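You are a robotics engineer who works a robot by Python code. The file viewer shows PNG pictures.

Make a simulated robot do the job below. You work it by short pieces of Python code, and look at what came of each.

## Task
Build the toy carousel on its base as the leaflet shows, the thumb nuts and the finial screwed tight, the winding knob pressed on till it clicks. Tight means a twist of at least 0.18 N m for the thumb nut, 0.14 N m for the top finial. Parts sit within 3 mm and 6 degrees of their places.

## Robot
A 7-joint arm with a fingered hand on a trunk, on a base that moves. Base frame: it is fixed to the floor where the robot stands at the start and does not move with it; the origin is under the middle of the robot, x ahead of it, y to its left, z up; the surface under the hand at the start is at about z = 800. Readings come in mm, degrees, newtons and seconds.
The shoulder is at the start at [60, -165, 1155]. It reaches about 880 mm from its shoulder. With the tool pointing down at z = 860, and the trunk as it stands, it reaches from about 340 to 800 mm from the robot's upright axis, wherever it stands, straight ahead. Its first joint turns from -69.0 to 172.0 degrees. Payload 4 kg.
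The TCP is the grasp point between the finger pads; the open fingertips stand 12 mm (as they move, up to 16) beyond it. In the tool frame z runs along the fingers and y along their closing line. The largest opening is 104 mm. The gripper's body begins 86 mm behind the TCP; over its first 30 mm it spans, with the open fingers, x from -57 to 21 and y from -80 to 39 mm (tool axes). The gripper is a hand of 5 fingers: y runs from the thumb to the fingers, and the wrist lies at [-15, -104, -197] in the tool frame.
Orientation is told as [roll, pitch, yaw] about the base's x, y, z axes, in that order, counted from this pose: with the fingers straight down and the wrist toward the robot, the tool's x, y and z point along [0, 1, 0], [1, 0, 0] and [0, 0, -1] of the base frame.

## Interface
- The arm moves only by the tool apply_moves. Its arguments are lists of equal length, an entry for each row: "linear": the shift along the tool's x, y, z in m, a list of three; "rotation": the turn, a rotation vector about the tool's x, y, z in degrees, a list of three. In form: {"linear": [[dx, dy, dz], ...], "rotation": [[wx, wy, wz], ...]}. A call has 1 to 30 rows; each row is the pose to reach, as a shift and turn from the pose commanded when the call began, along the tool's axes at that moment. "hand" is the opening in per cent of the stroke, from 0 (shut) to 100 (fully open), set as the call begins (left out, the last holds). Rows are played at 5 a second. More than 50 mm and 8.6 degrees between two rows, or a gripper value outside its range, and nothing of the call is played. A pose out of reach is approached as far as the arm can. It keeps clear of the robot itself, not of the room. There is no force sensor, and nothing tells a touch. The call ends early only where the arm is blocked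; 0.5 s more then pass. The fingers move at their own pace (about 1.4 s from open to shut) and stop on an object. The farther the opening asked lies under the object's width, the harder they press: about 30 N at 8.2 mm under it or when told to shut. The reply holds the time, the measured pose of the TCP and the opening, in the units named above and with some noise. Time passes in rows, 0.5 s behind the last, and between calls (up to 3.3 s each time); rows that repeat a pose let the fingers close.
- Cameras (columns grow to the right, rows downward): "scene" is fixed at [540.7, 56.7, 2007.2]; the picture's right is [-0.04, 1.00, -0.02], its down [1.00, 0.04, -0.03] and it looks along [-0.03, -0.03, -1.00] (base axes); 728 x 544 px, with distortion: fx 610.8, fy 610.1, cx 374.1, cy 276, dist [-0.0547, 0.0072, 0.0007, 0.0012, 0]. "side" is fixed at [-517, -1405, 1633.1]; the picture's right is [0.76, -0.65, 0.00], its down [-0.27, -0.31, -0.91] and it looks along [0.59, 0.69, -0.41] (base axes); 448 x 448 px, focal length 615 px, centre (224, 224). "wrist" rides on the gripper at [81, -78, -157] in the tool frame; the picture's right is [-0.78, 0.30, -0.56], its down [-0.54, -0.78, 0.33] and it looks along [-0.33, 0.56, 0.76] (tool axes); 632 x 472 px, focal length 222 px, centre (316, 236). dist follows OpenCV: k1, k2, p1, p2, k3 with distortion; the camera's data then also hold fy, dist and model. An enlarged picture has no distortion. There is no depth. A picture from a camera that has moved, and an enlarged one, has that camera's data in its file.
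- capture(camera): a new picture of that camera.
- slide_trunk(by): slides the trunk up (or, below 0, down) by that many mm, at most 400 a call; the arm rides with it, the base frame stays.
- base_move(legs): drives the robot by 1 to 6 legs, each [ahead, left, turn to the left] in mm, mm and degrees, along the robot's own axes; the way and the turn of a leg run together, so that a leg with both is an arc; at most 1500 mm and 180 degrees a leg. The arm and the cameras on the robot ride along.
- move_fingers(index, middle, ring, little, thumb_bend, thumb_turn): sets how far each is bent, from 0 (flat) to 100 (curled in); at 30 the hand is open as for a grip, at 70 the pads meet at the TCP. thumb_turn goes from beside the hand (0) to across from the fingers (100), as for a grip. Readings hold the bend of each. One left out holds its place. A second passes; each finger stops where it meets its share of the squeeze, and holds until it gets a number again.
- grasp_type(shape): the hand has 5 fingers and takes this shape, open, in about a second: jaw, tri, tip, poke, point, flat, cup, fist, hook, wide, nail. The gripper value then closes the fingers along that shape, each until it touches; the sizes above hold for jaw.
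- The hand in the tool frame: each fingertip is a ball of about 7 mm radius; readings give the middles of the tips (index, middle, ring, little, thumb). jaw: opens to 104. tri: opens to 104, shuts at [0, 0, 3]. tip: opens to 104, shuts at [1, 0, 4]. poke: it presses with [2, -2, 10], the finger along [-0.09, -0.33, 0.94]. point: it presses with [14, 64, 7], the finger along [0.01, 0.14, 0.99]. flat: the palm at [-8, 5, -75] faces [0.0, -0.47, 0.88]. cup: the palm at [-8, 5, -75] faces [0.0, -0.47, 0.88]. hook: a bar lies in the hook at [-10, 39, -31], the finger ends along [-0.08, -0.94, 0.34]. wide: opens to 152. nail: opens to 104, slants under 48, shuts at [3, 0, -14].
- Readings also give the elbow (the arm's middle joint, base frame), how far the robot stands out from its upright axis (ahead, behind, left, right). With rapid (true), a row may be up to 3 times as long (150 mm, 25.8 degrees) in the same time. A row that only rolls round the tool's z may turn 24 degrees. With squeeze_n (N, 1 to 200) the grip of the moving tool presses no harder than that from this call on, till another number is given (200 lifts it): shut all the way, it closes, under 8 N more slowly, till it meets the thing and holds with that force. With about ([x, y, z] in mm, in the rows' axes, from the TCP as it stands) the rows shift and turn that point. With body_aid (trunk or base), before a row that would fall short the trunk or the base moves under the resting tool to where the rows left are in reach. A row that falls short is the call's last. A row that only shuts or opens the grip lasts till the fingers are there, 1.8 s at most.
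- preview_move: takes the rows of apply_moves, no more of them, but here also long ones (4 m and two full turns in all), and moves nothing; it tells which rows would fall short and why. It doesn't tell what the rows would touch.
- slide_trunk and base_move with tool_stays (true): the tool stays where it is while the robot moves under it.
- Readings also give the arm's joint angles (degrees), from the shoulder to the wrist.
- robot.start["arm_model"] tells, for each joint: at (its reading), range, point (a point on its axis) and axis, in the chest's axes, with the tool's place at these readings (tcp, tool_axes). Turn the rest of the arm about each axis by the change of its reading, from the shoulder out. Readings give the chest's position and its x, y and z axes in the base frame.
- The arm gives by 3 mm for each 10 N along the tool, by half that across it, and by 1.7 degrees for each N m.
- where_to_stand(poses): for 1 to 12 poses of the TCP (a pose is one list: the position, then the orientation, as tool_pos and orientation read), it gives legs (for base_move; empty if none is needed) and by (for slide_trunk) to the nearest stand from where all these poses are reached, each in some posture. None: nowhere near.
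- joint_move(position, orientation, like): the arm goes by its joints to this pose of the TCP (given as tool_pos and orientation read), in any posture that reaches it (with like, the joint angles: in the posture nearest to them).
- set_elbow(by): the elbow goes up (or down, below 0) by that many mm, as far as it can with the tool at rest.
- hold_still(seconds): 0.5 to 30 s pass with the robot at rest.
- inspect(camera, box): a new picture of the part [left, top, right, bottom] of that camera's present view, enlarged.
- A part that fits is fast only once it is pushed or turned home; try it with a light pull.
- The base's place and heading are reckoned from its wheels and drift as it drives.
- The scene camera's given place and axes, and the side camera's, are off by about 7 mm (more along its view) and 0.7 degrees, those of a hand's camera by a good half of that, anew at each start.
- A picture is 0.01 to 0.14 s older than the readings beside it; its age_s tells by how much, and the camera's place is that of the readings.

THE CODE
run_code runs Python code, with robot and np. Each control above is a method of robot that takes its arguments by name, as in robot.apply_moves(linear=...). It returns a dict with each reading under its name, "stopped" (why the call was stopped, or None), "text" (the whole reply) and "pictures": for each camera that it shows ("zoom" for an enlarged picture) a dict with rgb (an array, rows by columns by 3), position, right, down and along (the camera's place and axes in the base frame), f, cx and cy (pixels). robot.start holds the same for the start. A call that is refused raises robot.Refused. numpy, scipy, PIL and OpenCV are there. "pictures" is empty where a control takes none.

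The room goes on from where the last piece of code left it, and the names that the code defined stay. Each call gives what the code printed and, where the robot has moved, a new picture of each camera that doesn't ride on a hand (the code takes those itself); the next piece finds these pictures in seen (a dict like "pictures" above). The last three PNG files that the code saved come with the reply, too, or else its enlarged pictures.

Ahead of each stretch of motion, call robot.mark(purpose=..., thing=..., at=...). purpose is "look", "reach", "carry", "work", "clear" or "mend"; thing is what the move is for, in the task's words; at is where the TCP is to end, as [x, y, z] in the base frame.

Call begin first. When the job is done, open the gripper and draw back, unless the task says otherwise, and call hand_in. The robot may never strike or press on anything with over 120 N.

Request:
begin()

```text
The code runs in /workdir/runs/start0.
t: 0.0
tool_pos: [473.3, -220.5, 1128.4]
orientation: [0.1, 0.1, 0.1]
grip_width: 103.8
shape: jaw
bend: [30.0, 30.0, 30.0, 30.0, 30.0, 97.0]
fingertips: [[6.2, 58.2, 2.5], [-11.1, 58.2, 4.3], [-28.2, 59.0, -0.1], [-43.3, 56.8, -18.9], [-0.3, -58.5, 2.1]]
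joint angles: [-9.5, 129.0, 24.9, 121.6, 100.1, -53.6, 51.9]
elbow: [111.8, -421.6, 1369.2]
trunk travel left (down, up): [-650.0, 260.0]
robot x, y, heading: [-3.2, 0.5, 0.0]
stands out: [549.0, 240.0, 240.0, 509.0]
chest position: [1.9, -3.4, 1155.2]
chest axes: [[1.0, 0.0, -0.0015], [0.0, 1.0, 0.003], [0.0015, -0.003, 1.0]]
at 0 s; pictures: scene, side
```

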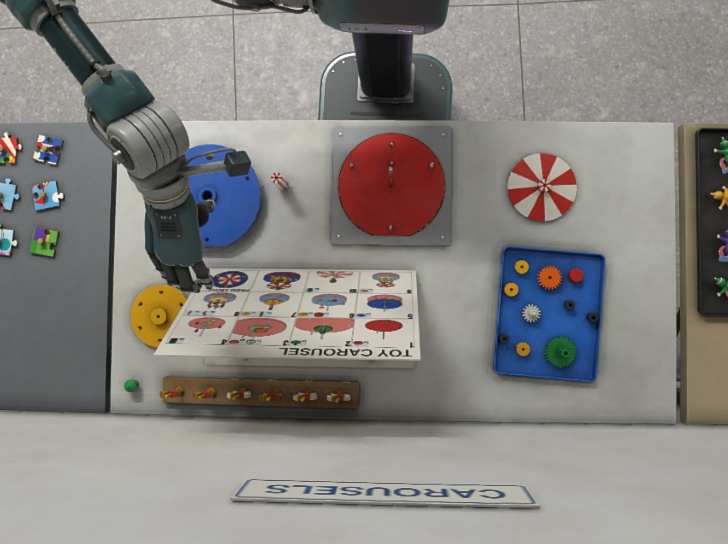

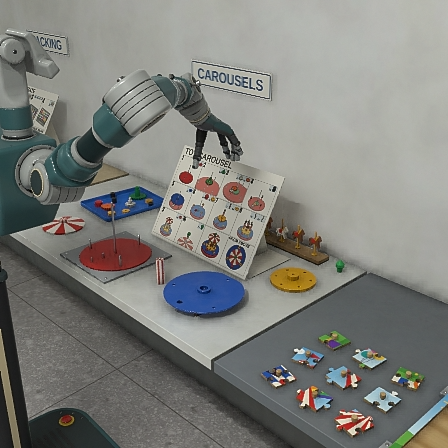

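```python
import numpy as np, cv2
from PIL import Image
print(robot.start.keys())
print(robot.start['arm_model'])
for k,v in robot.start['pictures'].items():
    print(k,{a:b for a,b in v.items() if a!='rgb'})
def save(p,name,scale=1):
    im=Image.fromarray(p['rgb'] if isinstance(p,dict) else p)
    if scale!=1: im=im.resize((int(im.width*scale),int(im.height*scale)),Image.LANCZOS)
    im.save(name)
r=robot.inspect(camera='side',box=[150,135,290,285]); z1=r['pictures']['zoom']; print(z1['rgb'].shape,{a:b for a,b in z1.items() if a!='rgb'})
save(z1,'a.png')
r=robot.inspect(camera='scene',box=[150,255,430,375]); z2=r['pictures']['zoom']; print(z2['rgb'].shape)
save(z2['rgb'][::-1,::-1].copy(),'b.png')
r=robot.capture(camera='wrist'); w=r['pictures']['wrist']; save(w,'c.png',1.5)
print({a:b for a,b in w.items() if a!='rgb'})
```

```text
dict_keys(['stopped', 'text', 't', 'tool_pos', 'orientation', 'grip_width', 'shape', 'bend', 'fingertips', 'joint angles', 'elbow', 'trunk travel left (down, up)', 'robot x, y, heading', 'stands out', 'chest position', 'chest axes', 'pictures', 'arm_model'])
{'at': [-9.49, 128.95, 24.93, 121.58, 100.13, -53.56, 51.91], 'range': [[-66.0, 170.0], [-23.0, 147.0], [-147.0, 147.0], [2.0, 144.0], [-164.0, 164.0], [-115.0, 115.0], [-172.0, 172.0]], 'point': [[58.3, -91.5, 0.3], [58.3, -161.5, 0.5], [68.7, -240.6, 64.0], [112.2, -419.9, 215.7], [201.0, -365.6, 209.9], [365.1, -228.0, 171.3], [398.3, -228.2, 127.4]], 'axis': [[0.0, -1.0, 0.003], [-0.9866, 0.0005, 0.1635], [0.1028, -0.7758, 0.6226], [-0.3006, 0.5724, 0.7629], [0.7539, 0.6325, -0.1775], [0.6279, -0.6143, 0.4778], [0.6033, -0.0037, -0.7975]], 'slides': [False, False, False, False, False, False, False], 'tcp': [469.9, -213.9, -25.8], 'tool_axes': [[-0.0004, 1.0, -0.005], [1.0, 0.0004,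 0.0018], [0.0018, -0.005, -1.0]]}
scene {'position': array([ 540.7,   56.7, 2007.2]), 'right': array([-0.0419,  0.9988, -0.0249]), 'down': array([ 0.9987,  0.0412, -0.0289]), 'along': array([-0.0278, -0.0261, -0.9993]), 'f': 610.8, 'cx': 374.1, 'cy': 276.0, 'fy': 610.1, 'dist': array([-0.0547,  0.0072,  0.0007,  0.0012,  0.    ]), 'model': 'radial', 'age_s': 0.03}
wrist {'position': array([ 394.3, -139.8, 1283.8]), 'right': array([ 0.298 , -0.7764,  0.5554]), 'down': array([-0.7769, -0.5353, -0.3315]), 'along': array([ 0.5546, -0.3327, -0.7627]), 'f': 222.5, 'cx': 316.0, 'cy': 236.0, 'age_s': 0.047}
side {'position': array([ -517. , -1405. ,  1633.1]), 'right': array([ 0.7577, -0.6526,  0.    ]), 'down': array([-0.2691, -0.3124, -0.911 ]), 'along': array([ 0.5946,  0.6903, -0.4123]), 'f': 615.4, 'cx': 224.0, 'cy': 224.0, 'age_s': 0.046}
(448, 448, 3) {'position': array([ -517. , -1405. ,  1633.1]), 'right': array([ 0.7577, -0.6526,  0.    ]), 'down': array([-0.2691, -0.3124, -0.911 ]), 'along': array([ 0.5946,  0.6903, -0.4123]), 'f': 1838.1, 'cx': 235.9, 'cy': 265.8, 'age_s': 0.046}
(543, 728, 3)
{'position': array([ 394.3, -139.8, 1283.8]), 'right': array([ 0.298 , -0.7764,  0.5554]), 'down': array([-0.7769, -0.5353, -0.3315]), 'along': array([ 0.5546, -0.3327, -0.7627]), 'f': 222.5, 'cx': 316.0, 'cy': 236.0, 'age_s': 0.047}
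at 0 s; pictures: a.png, b.png, c.png
```

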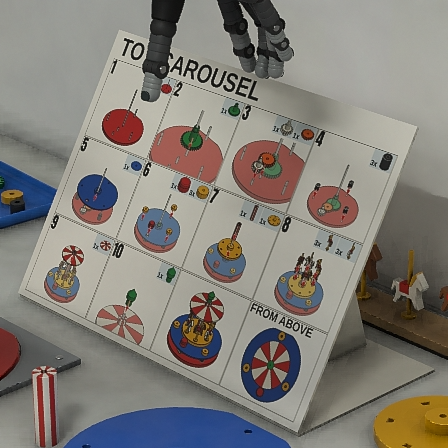

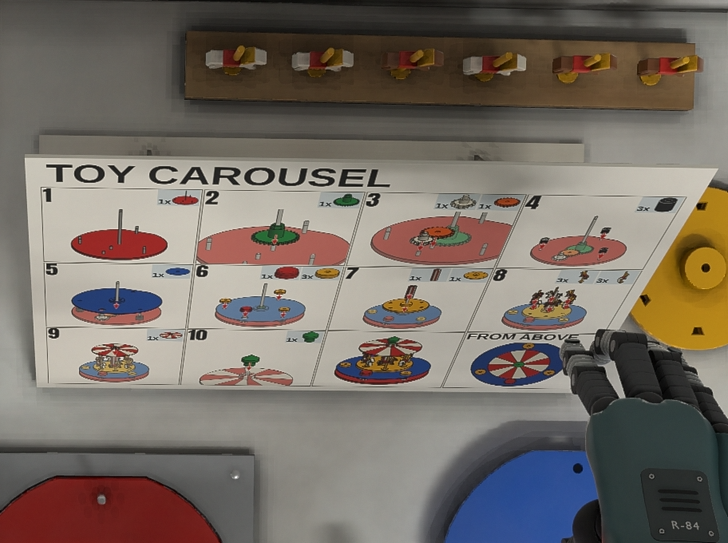

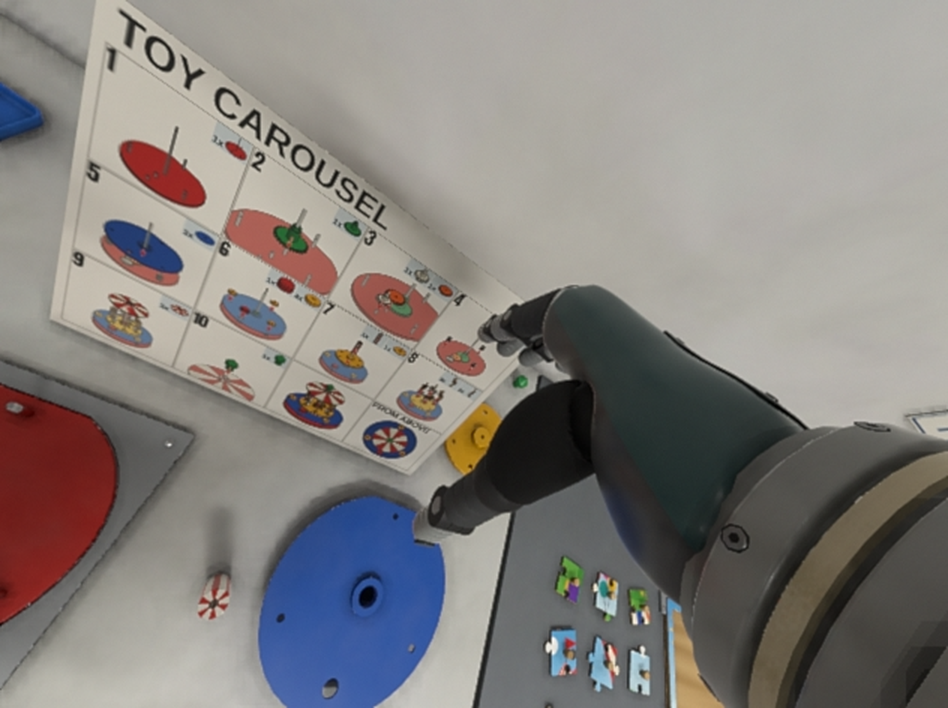

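```python
def zoom(cam,box,name=None,scale=1,rot=False):
    r=robot.inspect(camera=cam,box=box); z=r['pictures']['zoom']
    if name:
        a=z['rgb']
        if rot: a=a[::-1,::-1].copy()
        save(a,name,scale)
    return z
zoom('side',[170,150,230,210],'a.png',2)
zoom('side',[215,155,275,215],'b.png',2)
zoom('side',[160,185,220,245],'c.png',2)
```

```text
at 0 s; pictures: a.png, b.png, c.png
```

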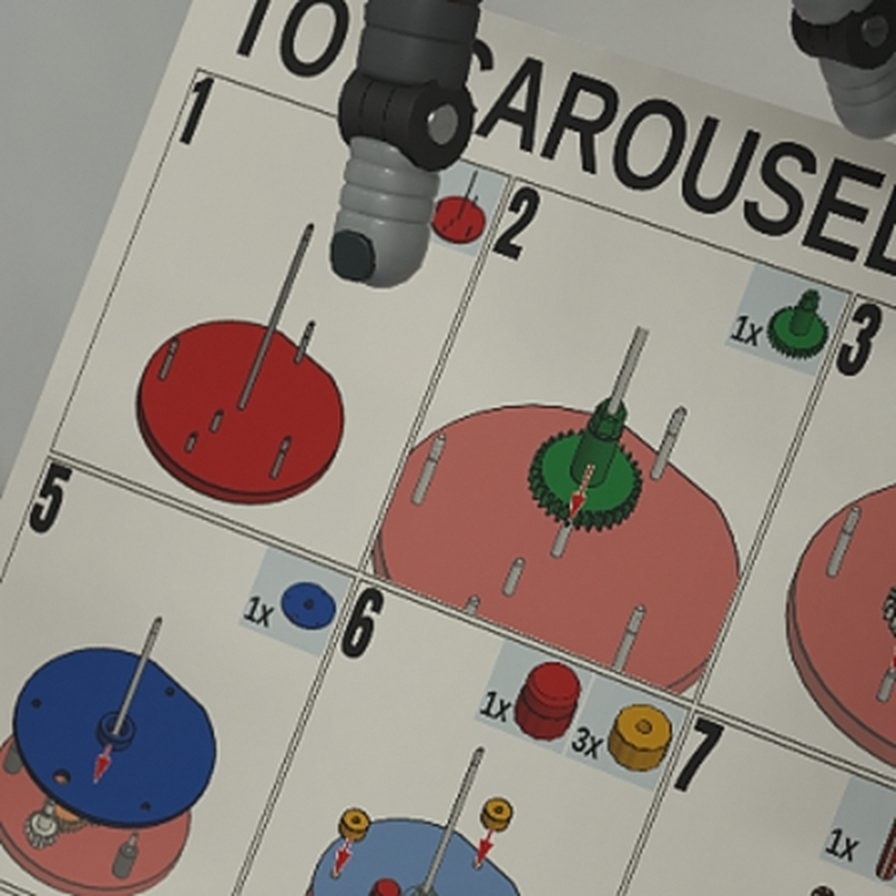

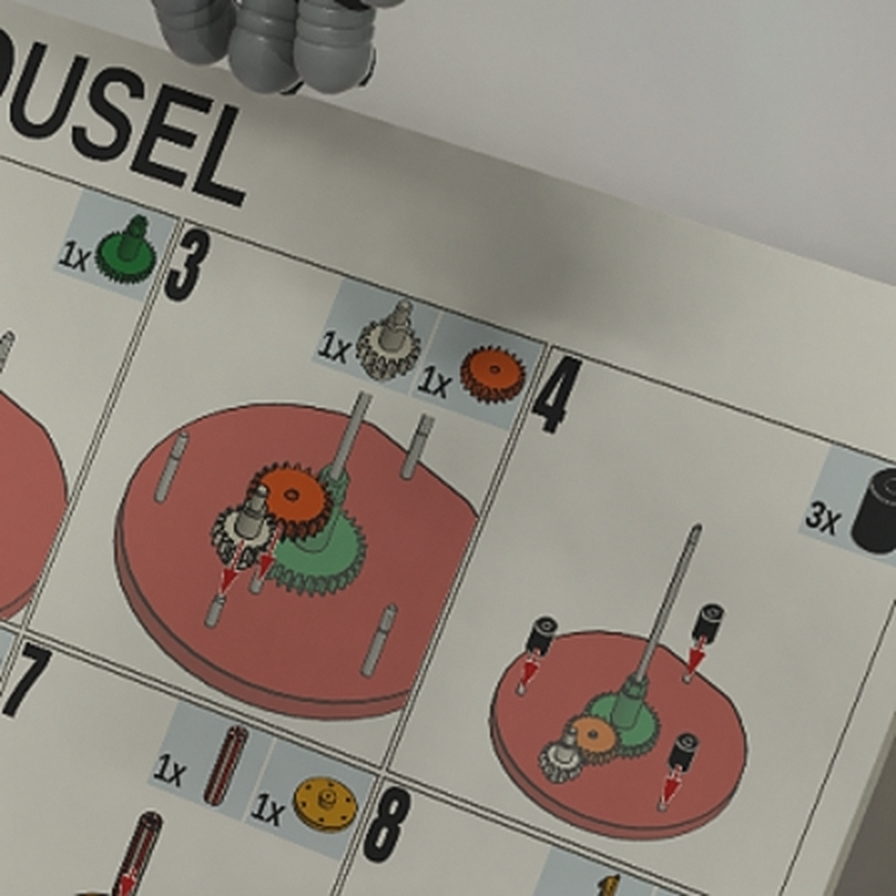

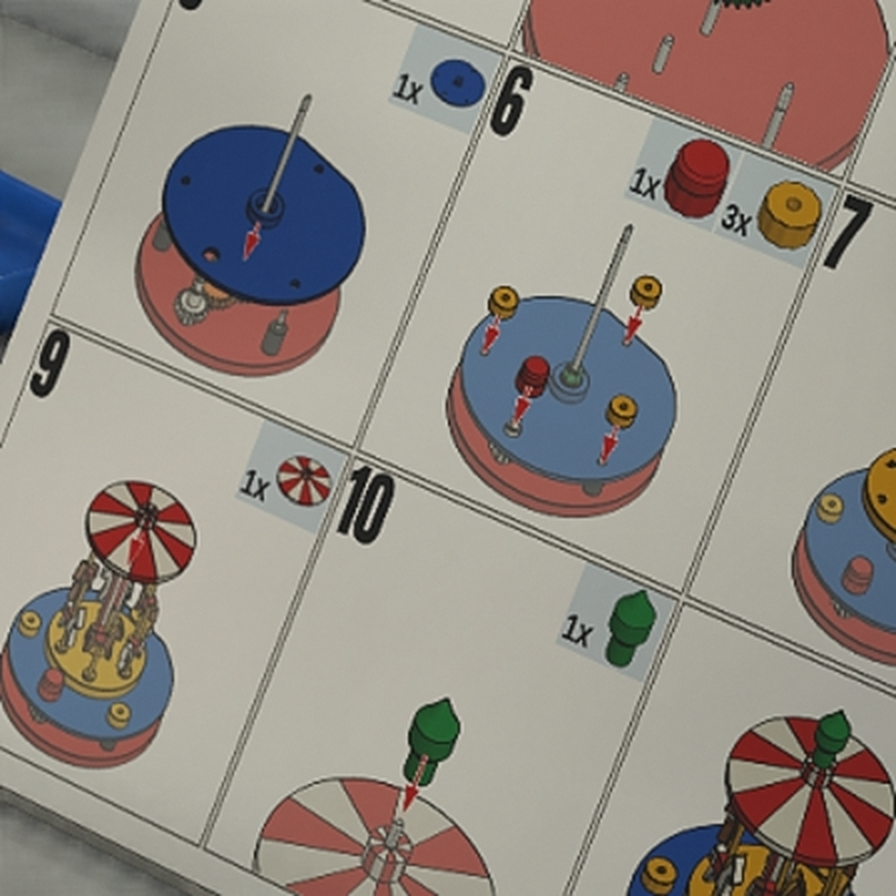

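```python
zoom('side',[200,185,270,250],'a.png',2)
zoom('side',[190,220,260,285],'b.png',2)
zoom('side',[228,188,272,238],'c.png',2)
```

```text
at 0 s; pictures: a.png, b.png, c.png
```

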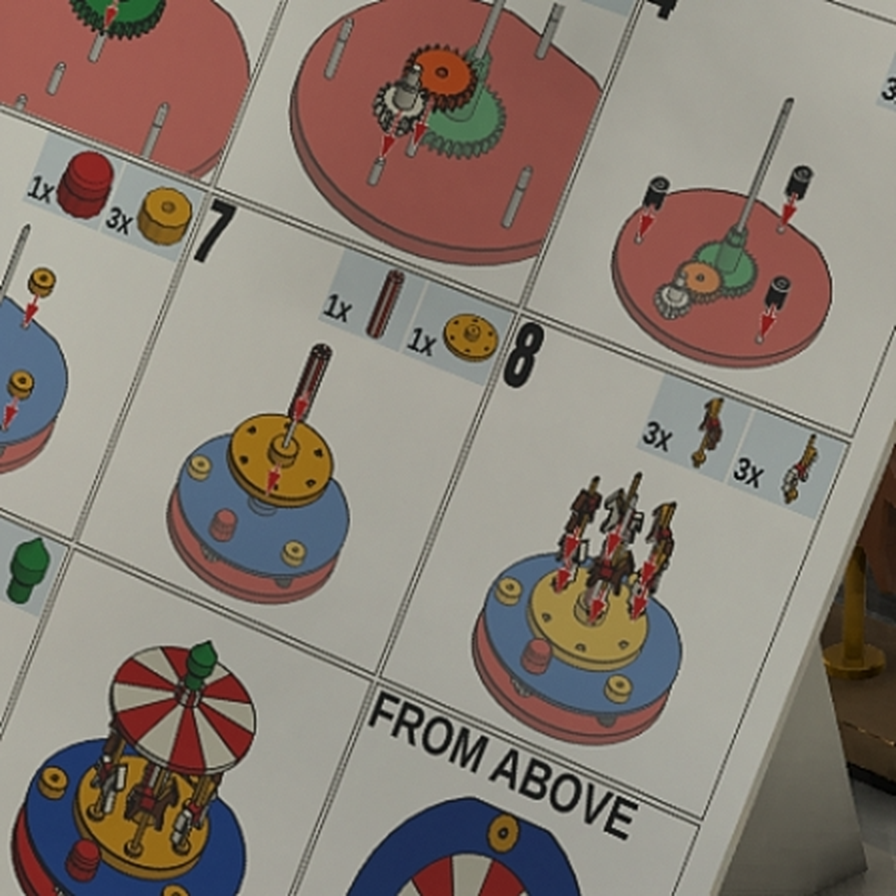

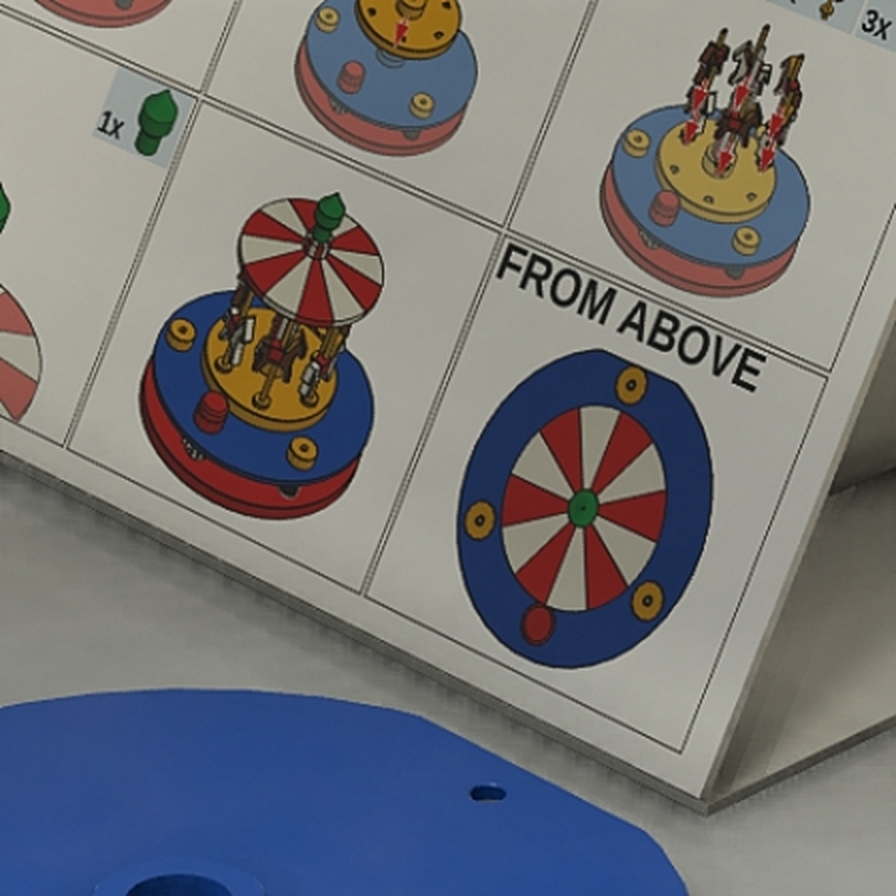

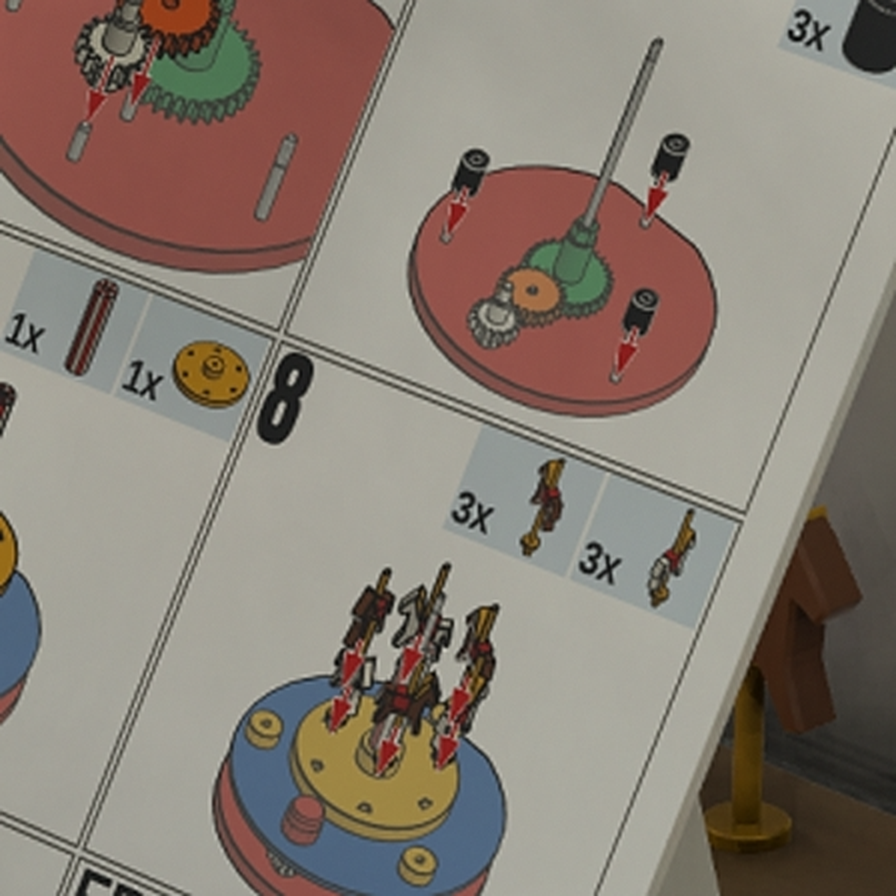

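```python
zoom('scene',[470,240,630,390],'a.png',1.5)
zoom('scene',[315,120,475,250],'b.png',1.5)
zoom('side',[55,180,170,295],'c.png',2)
```

```text
at 0 s; pictures: a.png, b.png, c.png
```

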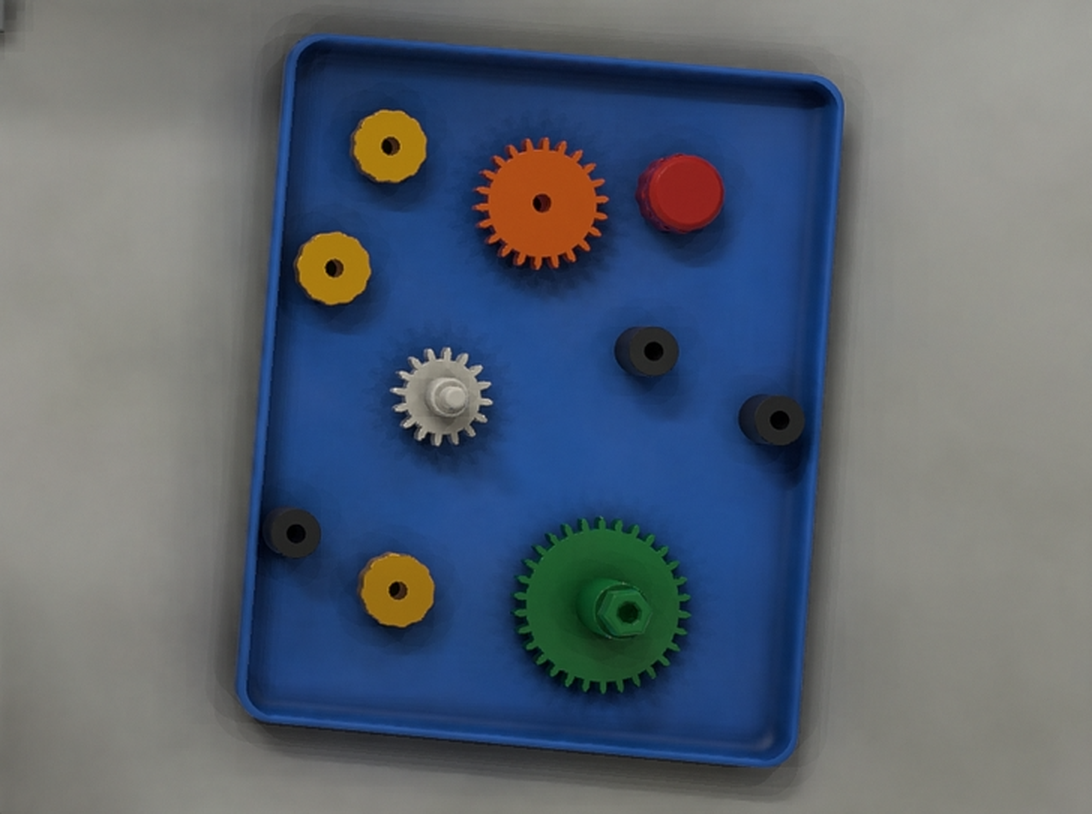

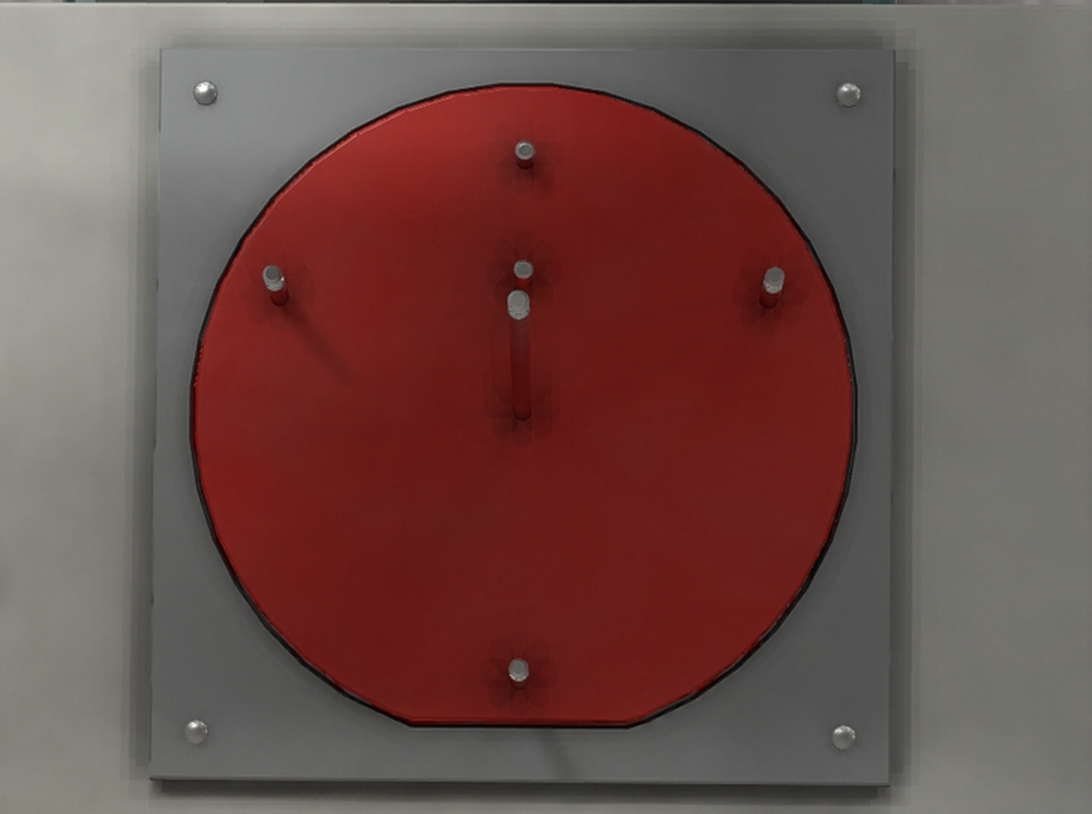

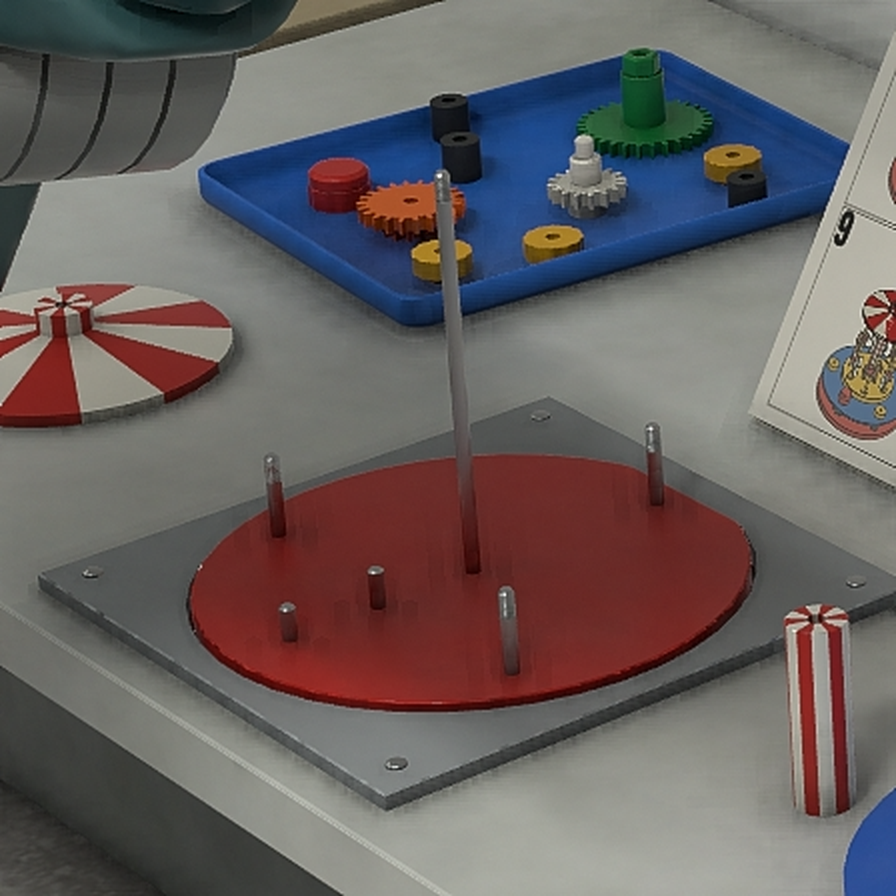

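```python
zoom('side',[145,235,265,335],'a.png',2)
zoom('side',[255,205,355,305],'b.png',2)
zoom('scene',[110,270,270,420],'c.png',1.5)
```

```text
at 0 s; pictures: a.png, b.png, c.png
```

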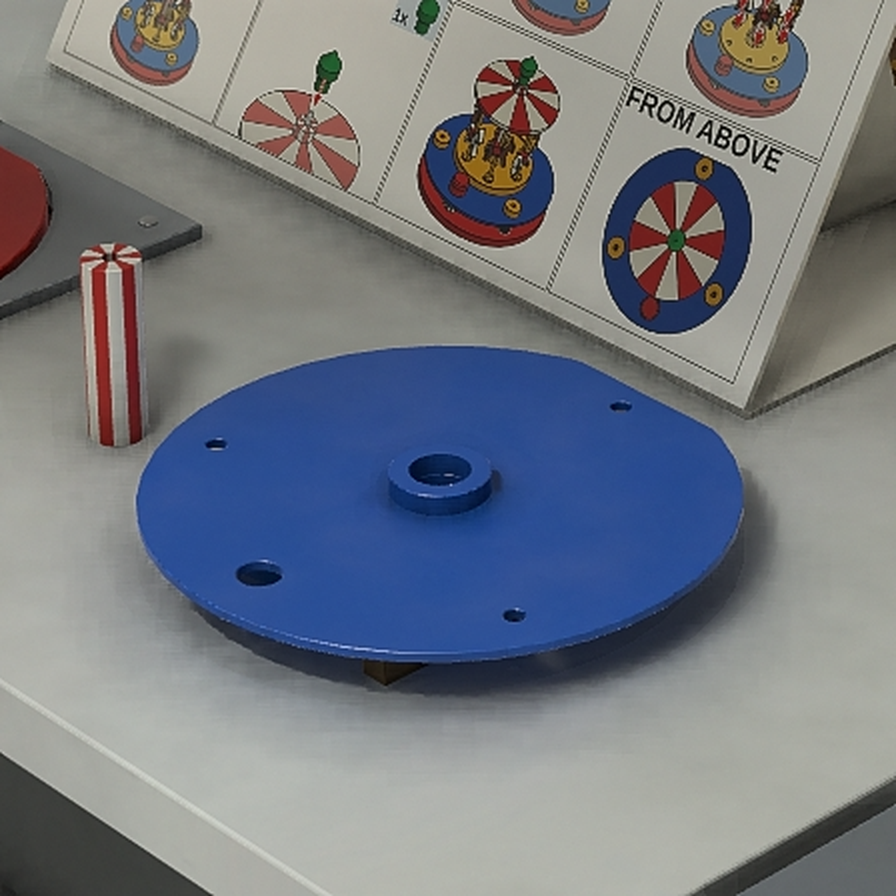

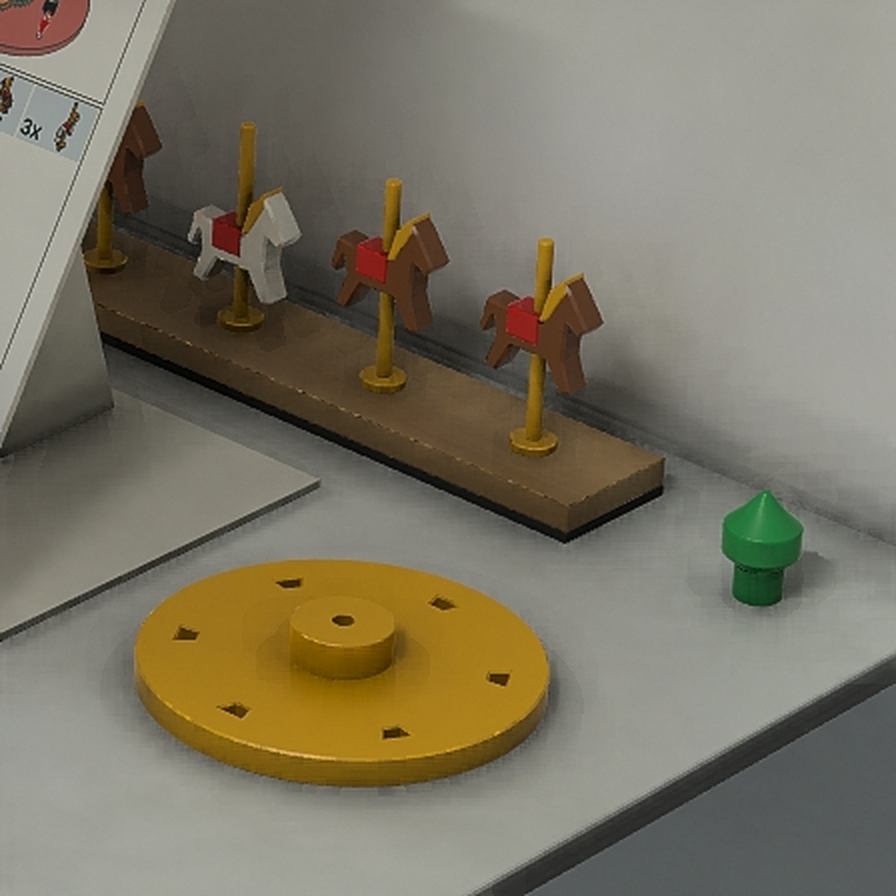

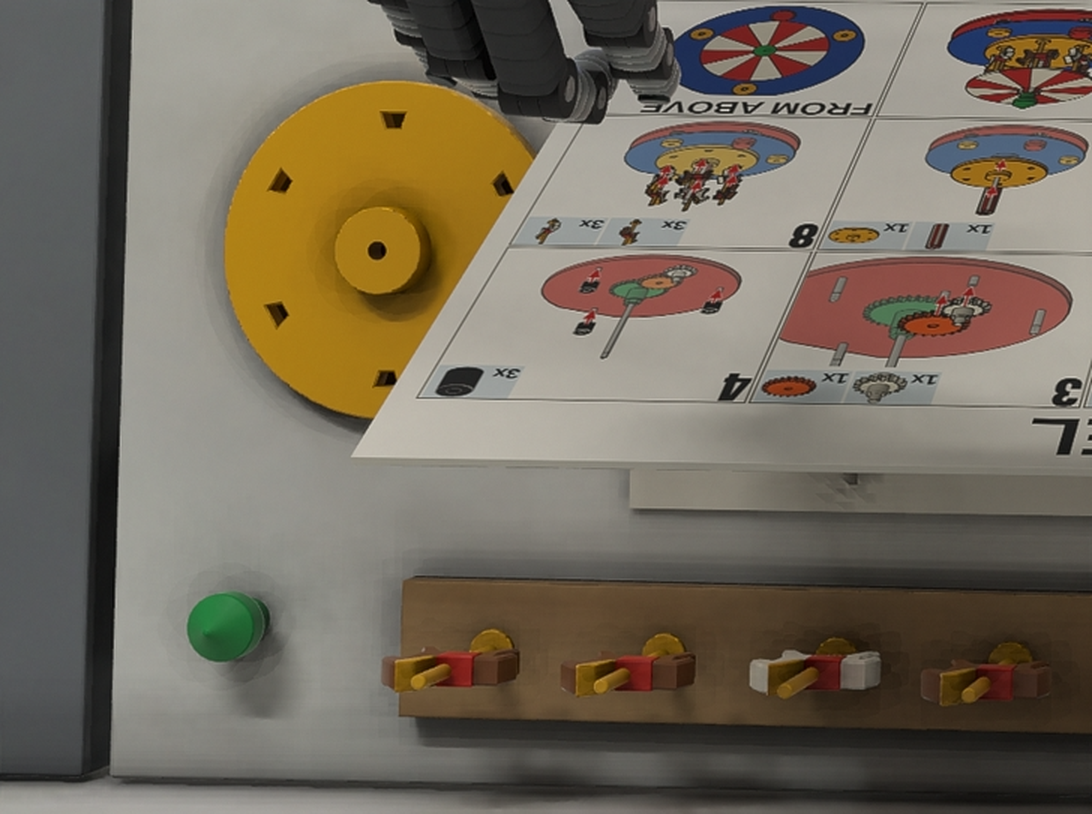

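```python
zoom('scene',[150,355,260,425],'a.png',1.5)
zoom('scene',[255,355,365,425],'b.png',1.5)
zoom('scene',[160,130,320,260],'c.png',1.5)
```

```text
at 0 s; pictures: a.png, b.png, c.png
```

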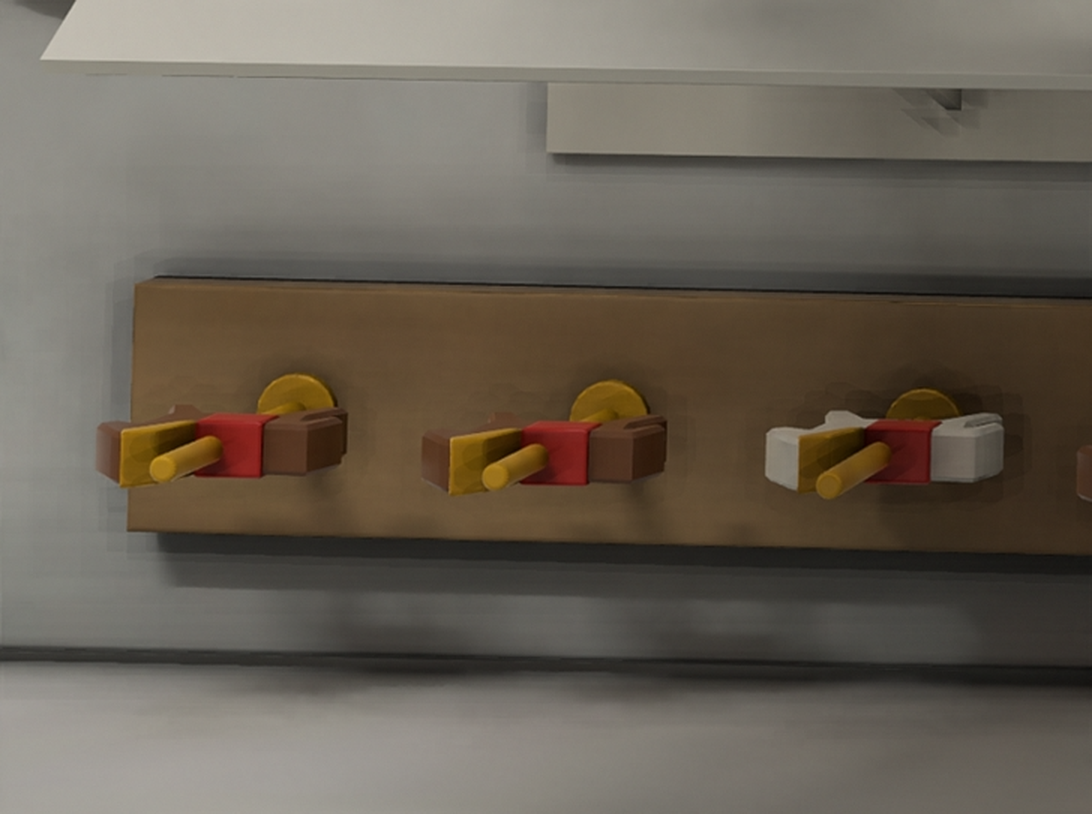

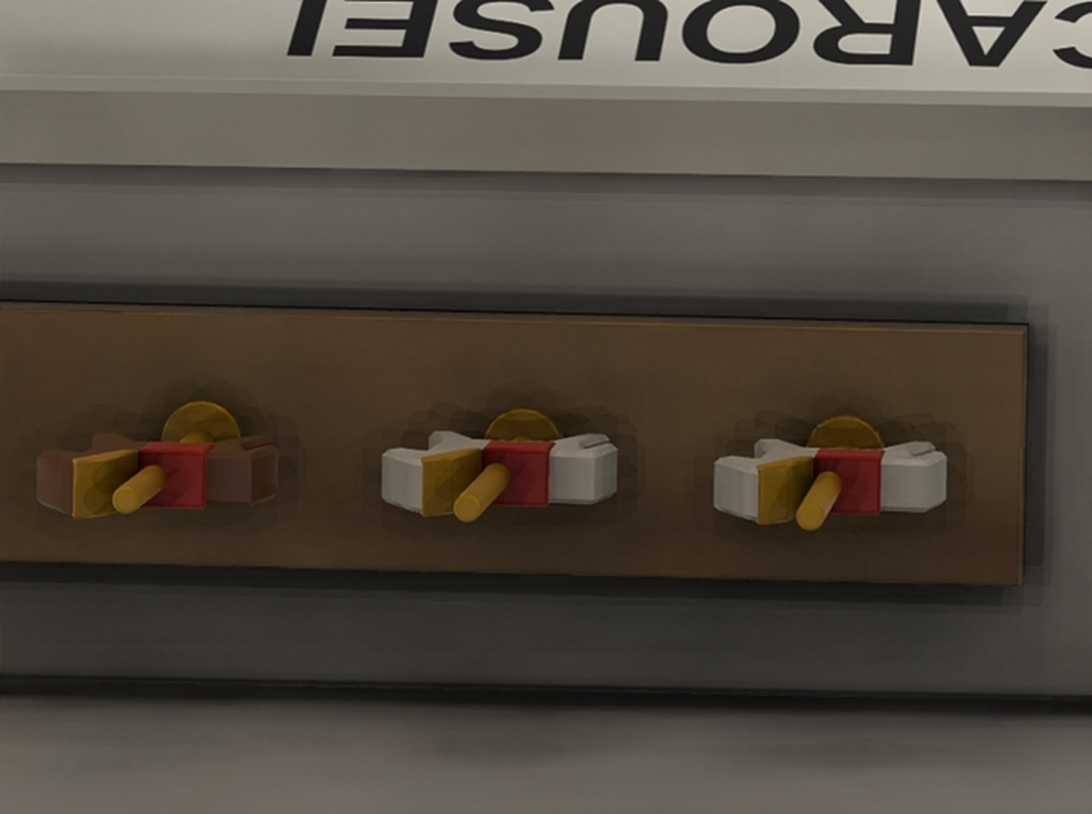

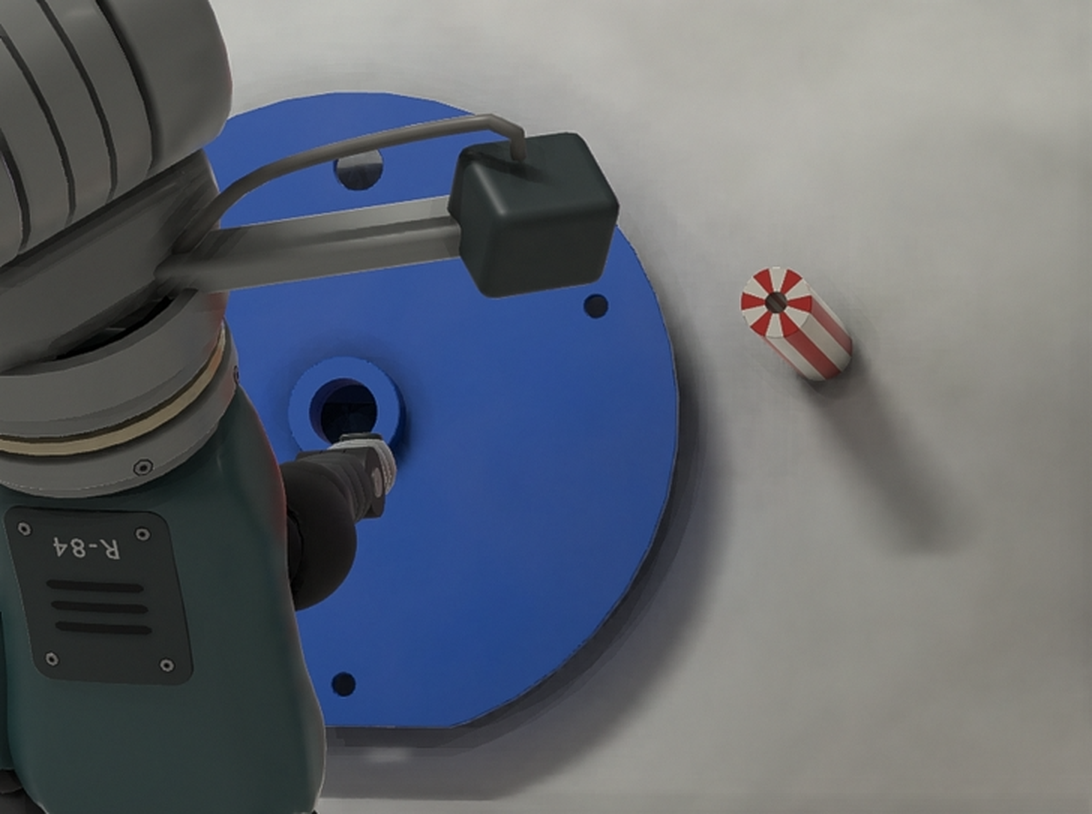

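```python
import time, pickle
from scipy.spatial.transform import Rotation as Rot, Slerp
from scipy.optimize import least_squares
np.set_printoptions(precision=2,suppress=True,linewidth=160)
r=robot.capture(camera='wrist'); print(r['text']); print(r.keys())
for i in range(5):
    r=robot.capture(camera='wrist'); print(r.get('tool_pos'),r.get('orientation'),r['pictures']['wrist']['position'],r['pictures']['wrist']['along'].tolist(), r.get('joint angles'))
z=zoom('scene',[330,140,451,230]); print({a:(b.tolist() if hasattr(b,'tolist') else b) for a,b in z.items() if a!='rgb'},z['rgb'].shape)
z=zoom('scene',[330,140,390,185]); print({a:(b.tolist() if hasattr(b,'tolist') else b) for a,b in z.items() if a!='rgb'},z['rgb'].shape)
z=zoom('wrist',[200,200,300,275]); print({a:(b.tolist() if hasattr(b,'tolist') else b) for a,b in z.items() if a!='rgb'},z['rgb'].shape)
print([m for m in dir(robot) if not m.startswith('_')])
```

```text
taken
dict_keys(['stopped', 'text', 'taken', 'pictures'])
None None [ 394.3 -139.8 1283.8] [0.5546, -0.3327, -0.7627] None
None None [ 394.3 -139.8 1283.8] [0.5546, -0.3327, -0.7627] None
None None [ 394.3 -139.8 1283.8] [0.5546, -0.3327, -0.7627] None
None None [ 394.3 -139.8 1283.8] [0.5546, -0.3327, -0.7627] None
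None None [ 394.3 -139.8 1283.8] [0.5546, -0.3327, -0.7627] None
{'position': [540.7, 56.7, 2007.2], 'right': [-0.0419, 0.9988, -0.0249], 'down': [0.9987, 0.0412, -0.0289], 'along': [-0.0278, -0.0261, -0.9993], 'f': 3659.3, 'cx': 265.6, 'cy': 819.0, 'age_s': 0.03} (543, 728, 3)
{'position': [540.7, 56.7, 2007.2], 'right': [-0.0419, 0.9988, -0.0249], 'down': [0.9987, 0.0412, -0.0289], 'along': [-0.0278, -0.0261, -0.9993], 'f': 7298.0, 'cx': 533.4, 'cy': 1632.4, 'age_s': 0.03} (543, 728, 3)
{'position': [394.3, -139.8, 1283.8], 'right': [0.298, -0.7764, 0.5554], 'down': [-0.7769, -0.5353, -0.3315], 'along': [0.5546, -0.3327, -0.7627], 'f': 1400.4, 'cx': 731.4, 'cy': 226.6, 'age_s': 0.047} (472, 632, 3)
['Refused', 'start']
at 0 s; pictures: 026_zoom.png, 027_zoom.png, 028_zoom.png
```

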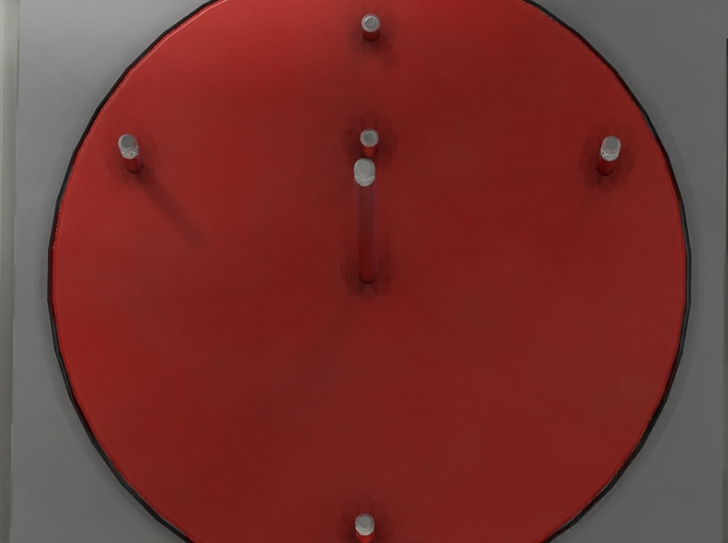

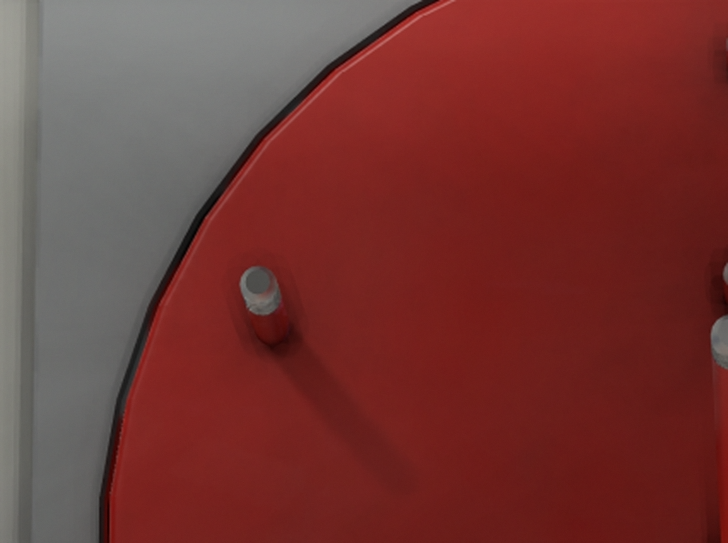

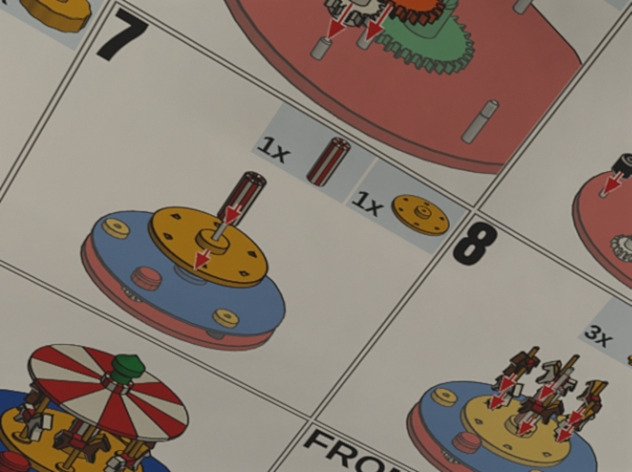

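```python
lib=r'''
import numpy as np, cv2, pickle
from PIL import Image, ImageDraw
from scipy.spatial.transform import Rotation as Rot, Slerp
from scipy.optimize import least_squares
from scipy.ndimage import map_coordinates, gaussian_filter
R0=np.array([[0,1,0],[1,0,0],[0,0,-1.]]).T
def ori2R(o): return Rot.from_euler('xyz',o,degrees=True).as_matrix()@R0
def R2ori(R): return Rot.from_matrix(R@R0.T).as_euler('xyz',degrees=True)
def orth(M):
    u,s,vt=np.linalg.svd(M); return u@vt
def camR(p): return orth(np.array([p['right'],p['down'],p['along']],float).T)
CORR={'scene':np.zeros(6),'side':np.zeros(6),'wrist':np.zeros(6)}
def campose(p,corr=None):
    c=(corr or CORR)[p['cam']]; R=camR(p)
    return np.array(p['position'],float)+R@c[:3], R@Rot.from_rotvec(np.radians(c[3:])).as_matrix()
def proj(p,P,corr=None):
    t,R=campose(p,corr); q=(np.asarray(P,float)-t)@R
    x=q[...,0]/q[...,2]; y=q[...,1]/q[...,2]
    if p.get('dist') is not None:
        k1,k2,p1,p2,k3=p['dist']; r2=x*x+y*y; d=1+k1*r2+k2*r2*r2
        x,y=x*d+2*p1*x*y+p2*(r2+2*x*x), y*d+p1*(r2+2*y*y)+2*p2*x*y
    return np.stack([p['cx']+p['f']*x,p['cy']+p.get('fy',p['f'])*y],-1)
def ray(p,uv,corr=None):
    t,R=campose(p,corr); uv=np.asarray(uv,float)
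    d=np.stack([(uv[...,0]-p['cx'])/p['f'],(uv[...,1]-p['cy'])/p.get('fy',p['f']),np.ones(uv.shape[:-1])],-1)@R.T
    return t,d/np.linalg.norm(d,axis=-1,keepdims=True)
def onz(p,uv,z,corr=None):
    t,d=ray(p,uv,corr); return t+d*((z-t[2])/d[...,2])[...,None]
def tri(obs,corr=None):
    A=np.zeros((3,3));b=np.zeros(3)
    for p,uv in obs:
        t,d=ray(p,uv,corr); M=np.eye(3)-np.outer(d,d); A+=M;b+=M@t
    return np.linalg.solve(A,b)
def save(p,name,scale=1):
    im=Image.fromarray(p['rgb'] if isinstance(p,dict) else p)
    if scale!=1: im=im.resize((int(im.width*scale),int(im.height*scale)),Image.LANCZOS)
    im.save(name)
def zoom(cam,box,name=None,scale=1):
    z=robot.inspect(camera=cam,box=[int(round(b)) for b in box])['pictures']['zoom']; z['cam']=cam
    if name: save(z,name,scale)
    return z
def cap(cam):
    z=robot.capture(camera=cam)['pictures'][cam]; z['cam']=cam; return z
SIZE={'scene':(728,544),'side':(448,448),'wrist':(632,472)}
def zat(cam,P,k=6,full=None):
    full=full or cap(cam); u,v=proj(full,P); W,H=SIZE[cam]; w,h=W/k,H/k
    l=min(max(u-w/2,0),W-w); t=min(max(v-h/2,0),H-h)
    return zoom(cam,[l,t,l+w,t+h])
'''
open('lib.py','w').write(lib); exec(lib)
OBS=[]
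def add(p,s,d):
    for k,uv in d.items(): OBS.append((k,p,(np.array(uv,float))/s))
p=zoom('scene',[315,120,475,250]); add(p,1.5,dict(b1=(205,92),b2=(848,94),b3=(196,731),b4=(844,737),pinW=(525,150),pinO=(523,269),spin=(518,299),spinfoot=(521,410),studR=(272,273),studL=(775,276),studF=(518,668)))
p=zoom('side',[55,180,170,295]); add(p,2,dict(b2=(93,571),b4=(540,415),b1=(396,763),b3=(855,581),pinW=(287,605),pinO=(376,569),spin=(442,172),spinfoot=(473,570),studL=(271,456),studR=(506,589),studF=(652,425),col=(818,617),green=(642,55),white=(583,138),orange=(411,201),knob=(338,168),sp1=(450,100),sp2=(461,138),sp3=(746,175),n1=(441,246),n2=(553,235),n3=(732,155),roof=(63,303)))
p=zoom('scene',[470,240,630,390]); add(p,1.5,dict(green=(629,612),white=(453,399),orange=(542,203),knob=(686,193),sp1=(779,420),sp2=(653,351),sp3=(296,533),n1=(390,146),n2=(334,268),n3=(397,590)))
p=zoom('side',[145,235,265,335]); add(p,2,dict(dL=(216,443),dF=(620,406),dR=(514,615),dW=(259,572),dhub=(440,468)))
p=zoom('scene',[160,130,320,260]); add(p,1.5,dict(dL=(596,306),dF=(343,684),dW=(358,165),dhub=(343,411),col=(776,302)))
p=zoom('side',[255,205,355,305]); add(p,2,dict(plat=(343,621),fin=(766,491),h1=(546,242),h2=(393,182),h3=(247,125),h1f=(533,440)))
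p=zoom('scene',[110,270,270,420]); add(p,1.5,dict(plat=(377,250),fin=(208,633),h1=(418,681),h2=(601,687),h3=(785,691),h1f=(491,648)))
p=zoom('side',[150,135,290,285]); add(p,1,dict(lTL=(121,31),lTR=(418,126),lBR=(298,434),lBL=(19,294)))
p=zoom('scene',[150,255,430,375]); add(p,1,dict(lTL=(728-25,543-156),lTR=(728-718,543-169),lBL=(728-37,543-387)))
p=cap('wrist'); add(p,1.5,dict(b3=(168,443),col=(213,606),dL=(281,618),dF=(395,517),dR=(411,648),dW=(330,688),dhub=(366,597),lBL=(51,319),lBR=(409,473),plat=(481,437),studF=(14,406)))
def BA(OBS,extra=None,verbose=True):
    names=sorted({k for k,_,_ in OBS if sum(1 for a,_,_ in OBS if a==k)>1})
    X0=np.array([tri([(p,uv) for a,p,uv in OBS if a==k]) for k in names])
    def un(x): return {'scene':x[:6],'side':x[6:12],'wrist':x[12:18]},dict(zip(names,x[18:].reshape(-1,3)))
    def res(x):
        c,P=un(x); r=[]
        for k,p,uv in OBS:
            if k in P: r+=list((proj(p,P[k],c)-uv)/1.0)
        r+=list(c['scene']/[5,5,8,.5,.5,.5])+list(c['side']/[5,5,8,.5,.5,.5])+list(c['wrist']/[2.5,2.5,3,.3,.3,.3])
        if extra: r+=list(extra(P))
        return np.array(r)
    s=least_squares(res,np.r_[CORR['scene'],CORR['side'],CORR['wrist'],X0.ravel()],loss='soft_l1')
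    c,P=un(s.x)
    if verbose: print('rms',np.sqrt(np.mean(s.fun**2))); print(c)
    return c,P
def ex(P):
    return [(P['b1'][2]-P[k][2])/.3 for k in('b2','b3','b4')]+list((P['spin']-P['spinfoot'])[:2]/.3)+[(P['n1'][2]-P[k][2])/.3 for k in('n2','n3')]+[(P['lTL'][2]-P['lTR'][2])/.5,(P['lBL'][2]-P['lBR'][2])/.5,(P['lBL'][2]-P['b1'][2])/5]
c,PT=BA(OBS,ex); CORR.update(c)
for k,v in PT.items(): print(k,v)
save(np.zeros((8,8,3),np.uint8),'a.png')
```

```text
rms 0.38926526696445934
{'scene': array([ 0.94, -0.57, -7.11,  0.54, -0.45, -0.71]), 'side': array([-2.45,  2.77,  3.91,  0.38,  0.31,  0.08]), 'wrist': array([ 0.79, -0.11,  0.53,  0.06, -0.07, -0.13])}
b1 [214.6  -67.24 805.33]
b2 [205.89 139.15 805.35]
b3 [420.93 -58.24 805.33]
b4 [412.34 148.28 805.32]
col [ 320.43 -177.83  870.4 ]
dF [ 440.95 -318.89  823.91]
dL [ 315.61 -245.23  823.78]
dR [ 321.36 -401.55  823.54]
dW [ 273.86 -324.96  823.88]
dhub [ 354.73 -321.96  832.15]
fin [ 741.04 -455.8   834.47]
green [624.53 389.81 841.79]
h1 [ 744.29 -358.4   885.73]
h1f [ 743.7  -358.51  814.41]
h2 [ 742.34 -294.05  885.87]
h3 [ 739.84 -229.79  886.  ]
knob [474.13 410.65 818.13]
lBL [480.85  97.97 801.24]
lBR [ 500.06 -321.87  801.15]
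lTL [ 631.6   103.61 1063.58]
lTR [ 648.12 -316.81 1063.77]
n1 [462.66 304.48 815.5 ]
n2 [508.05 286.18 815.49]
n3 [622.95 314.15 815.45]
orange [480.56 359.72 816.08]
pinO [271.22  38.45 823.06]
pinW [232.78  37.06 821.37]
plat [ 599.42 -408.84  819.63]
sp1 [554.26 446.23 820.62]
sp2 [531.96 400.35 820.94]
sp3 [604.26 275.92 821.43]
spin [313.2   39.95 971.46]
spinfoot [313.21  39.97 808.21]
studF [399.93  43.81 841.09]
studL [273.71 117.05 840.91]
studR [280.34 -39.35 841.47]
white [552.66 326.22 837.6 ]
at 0 s; pictures: a.png
```

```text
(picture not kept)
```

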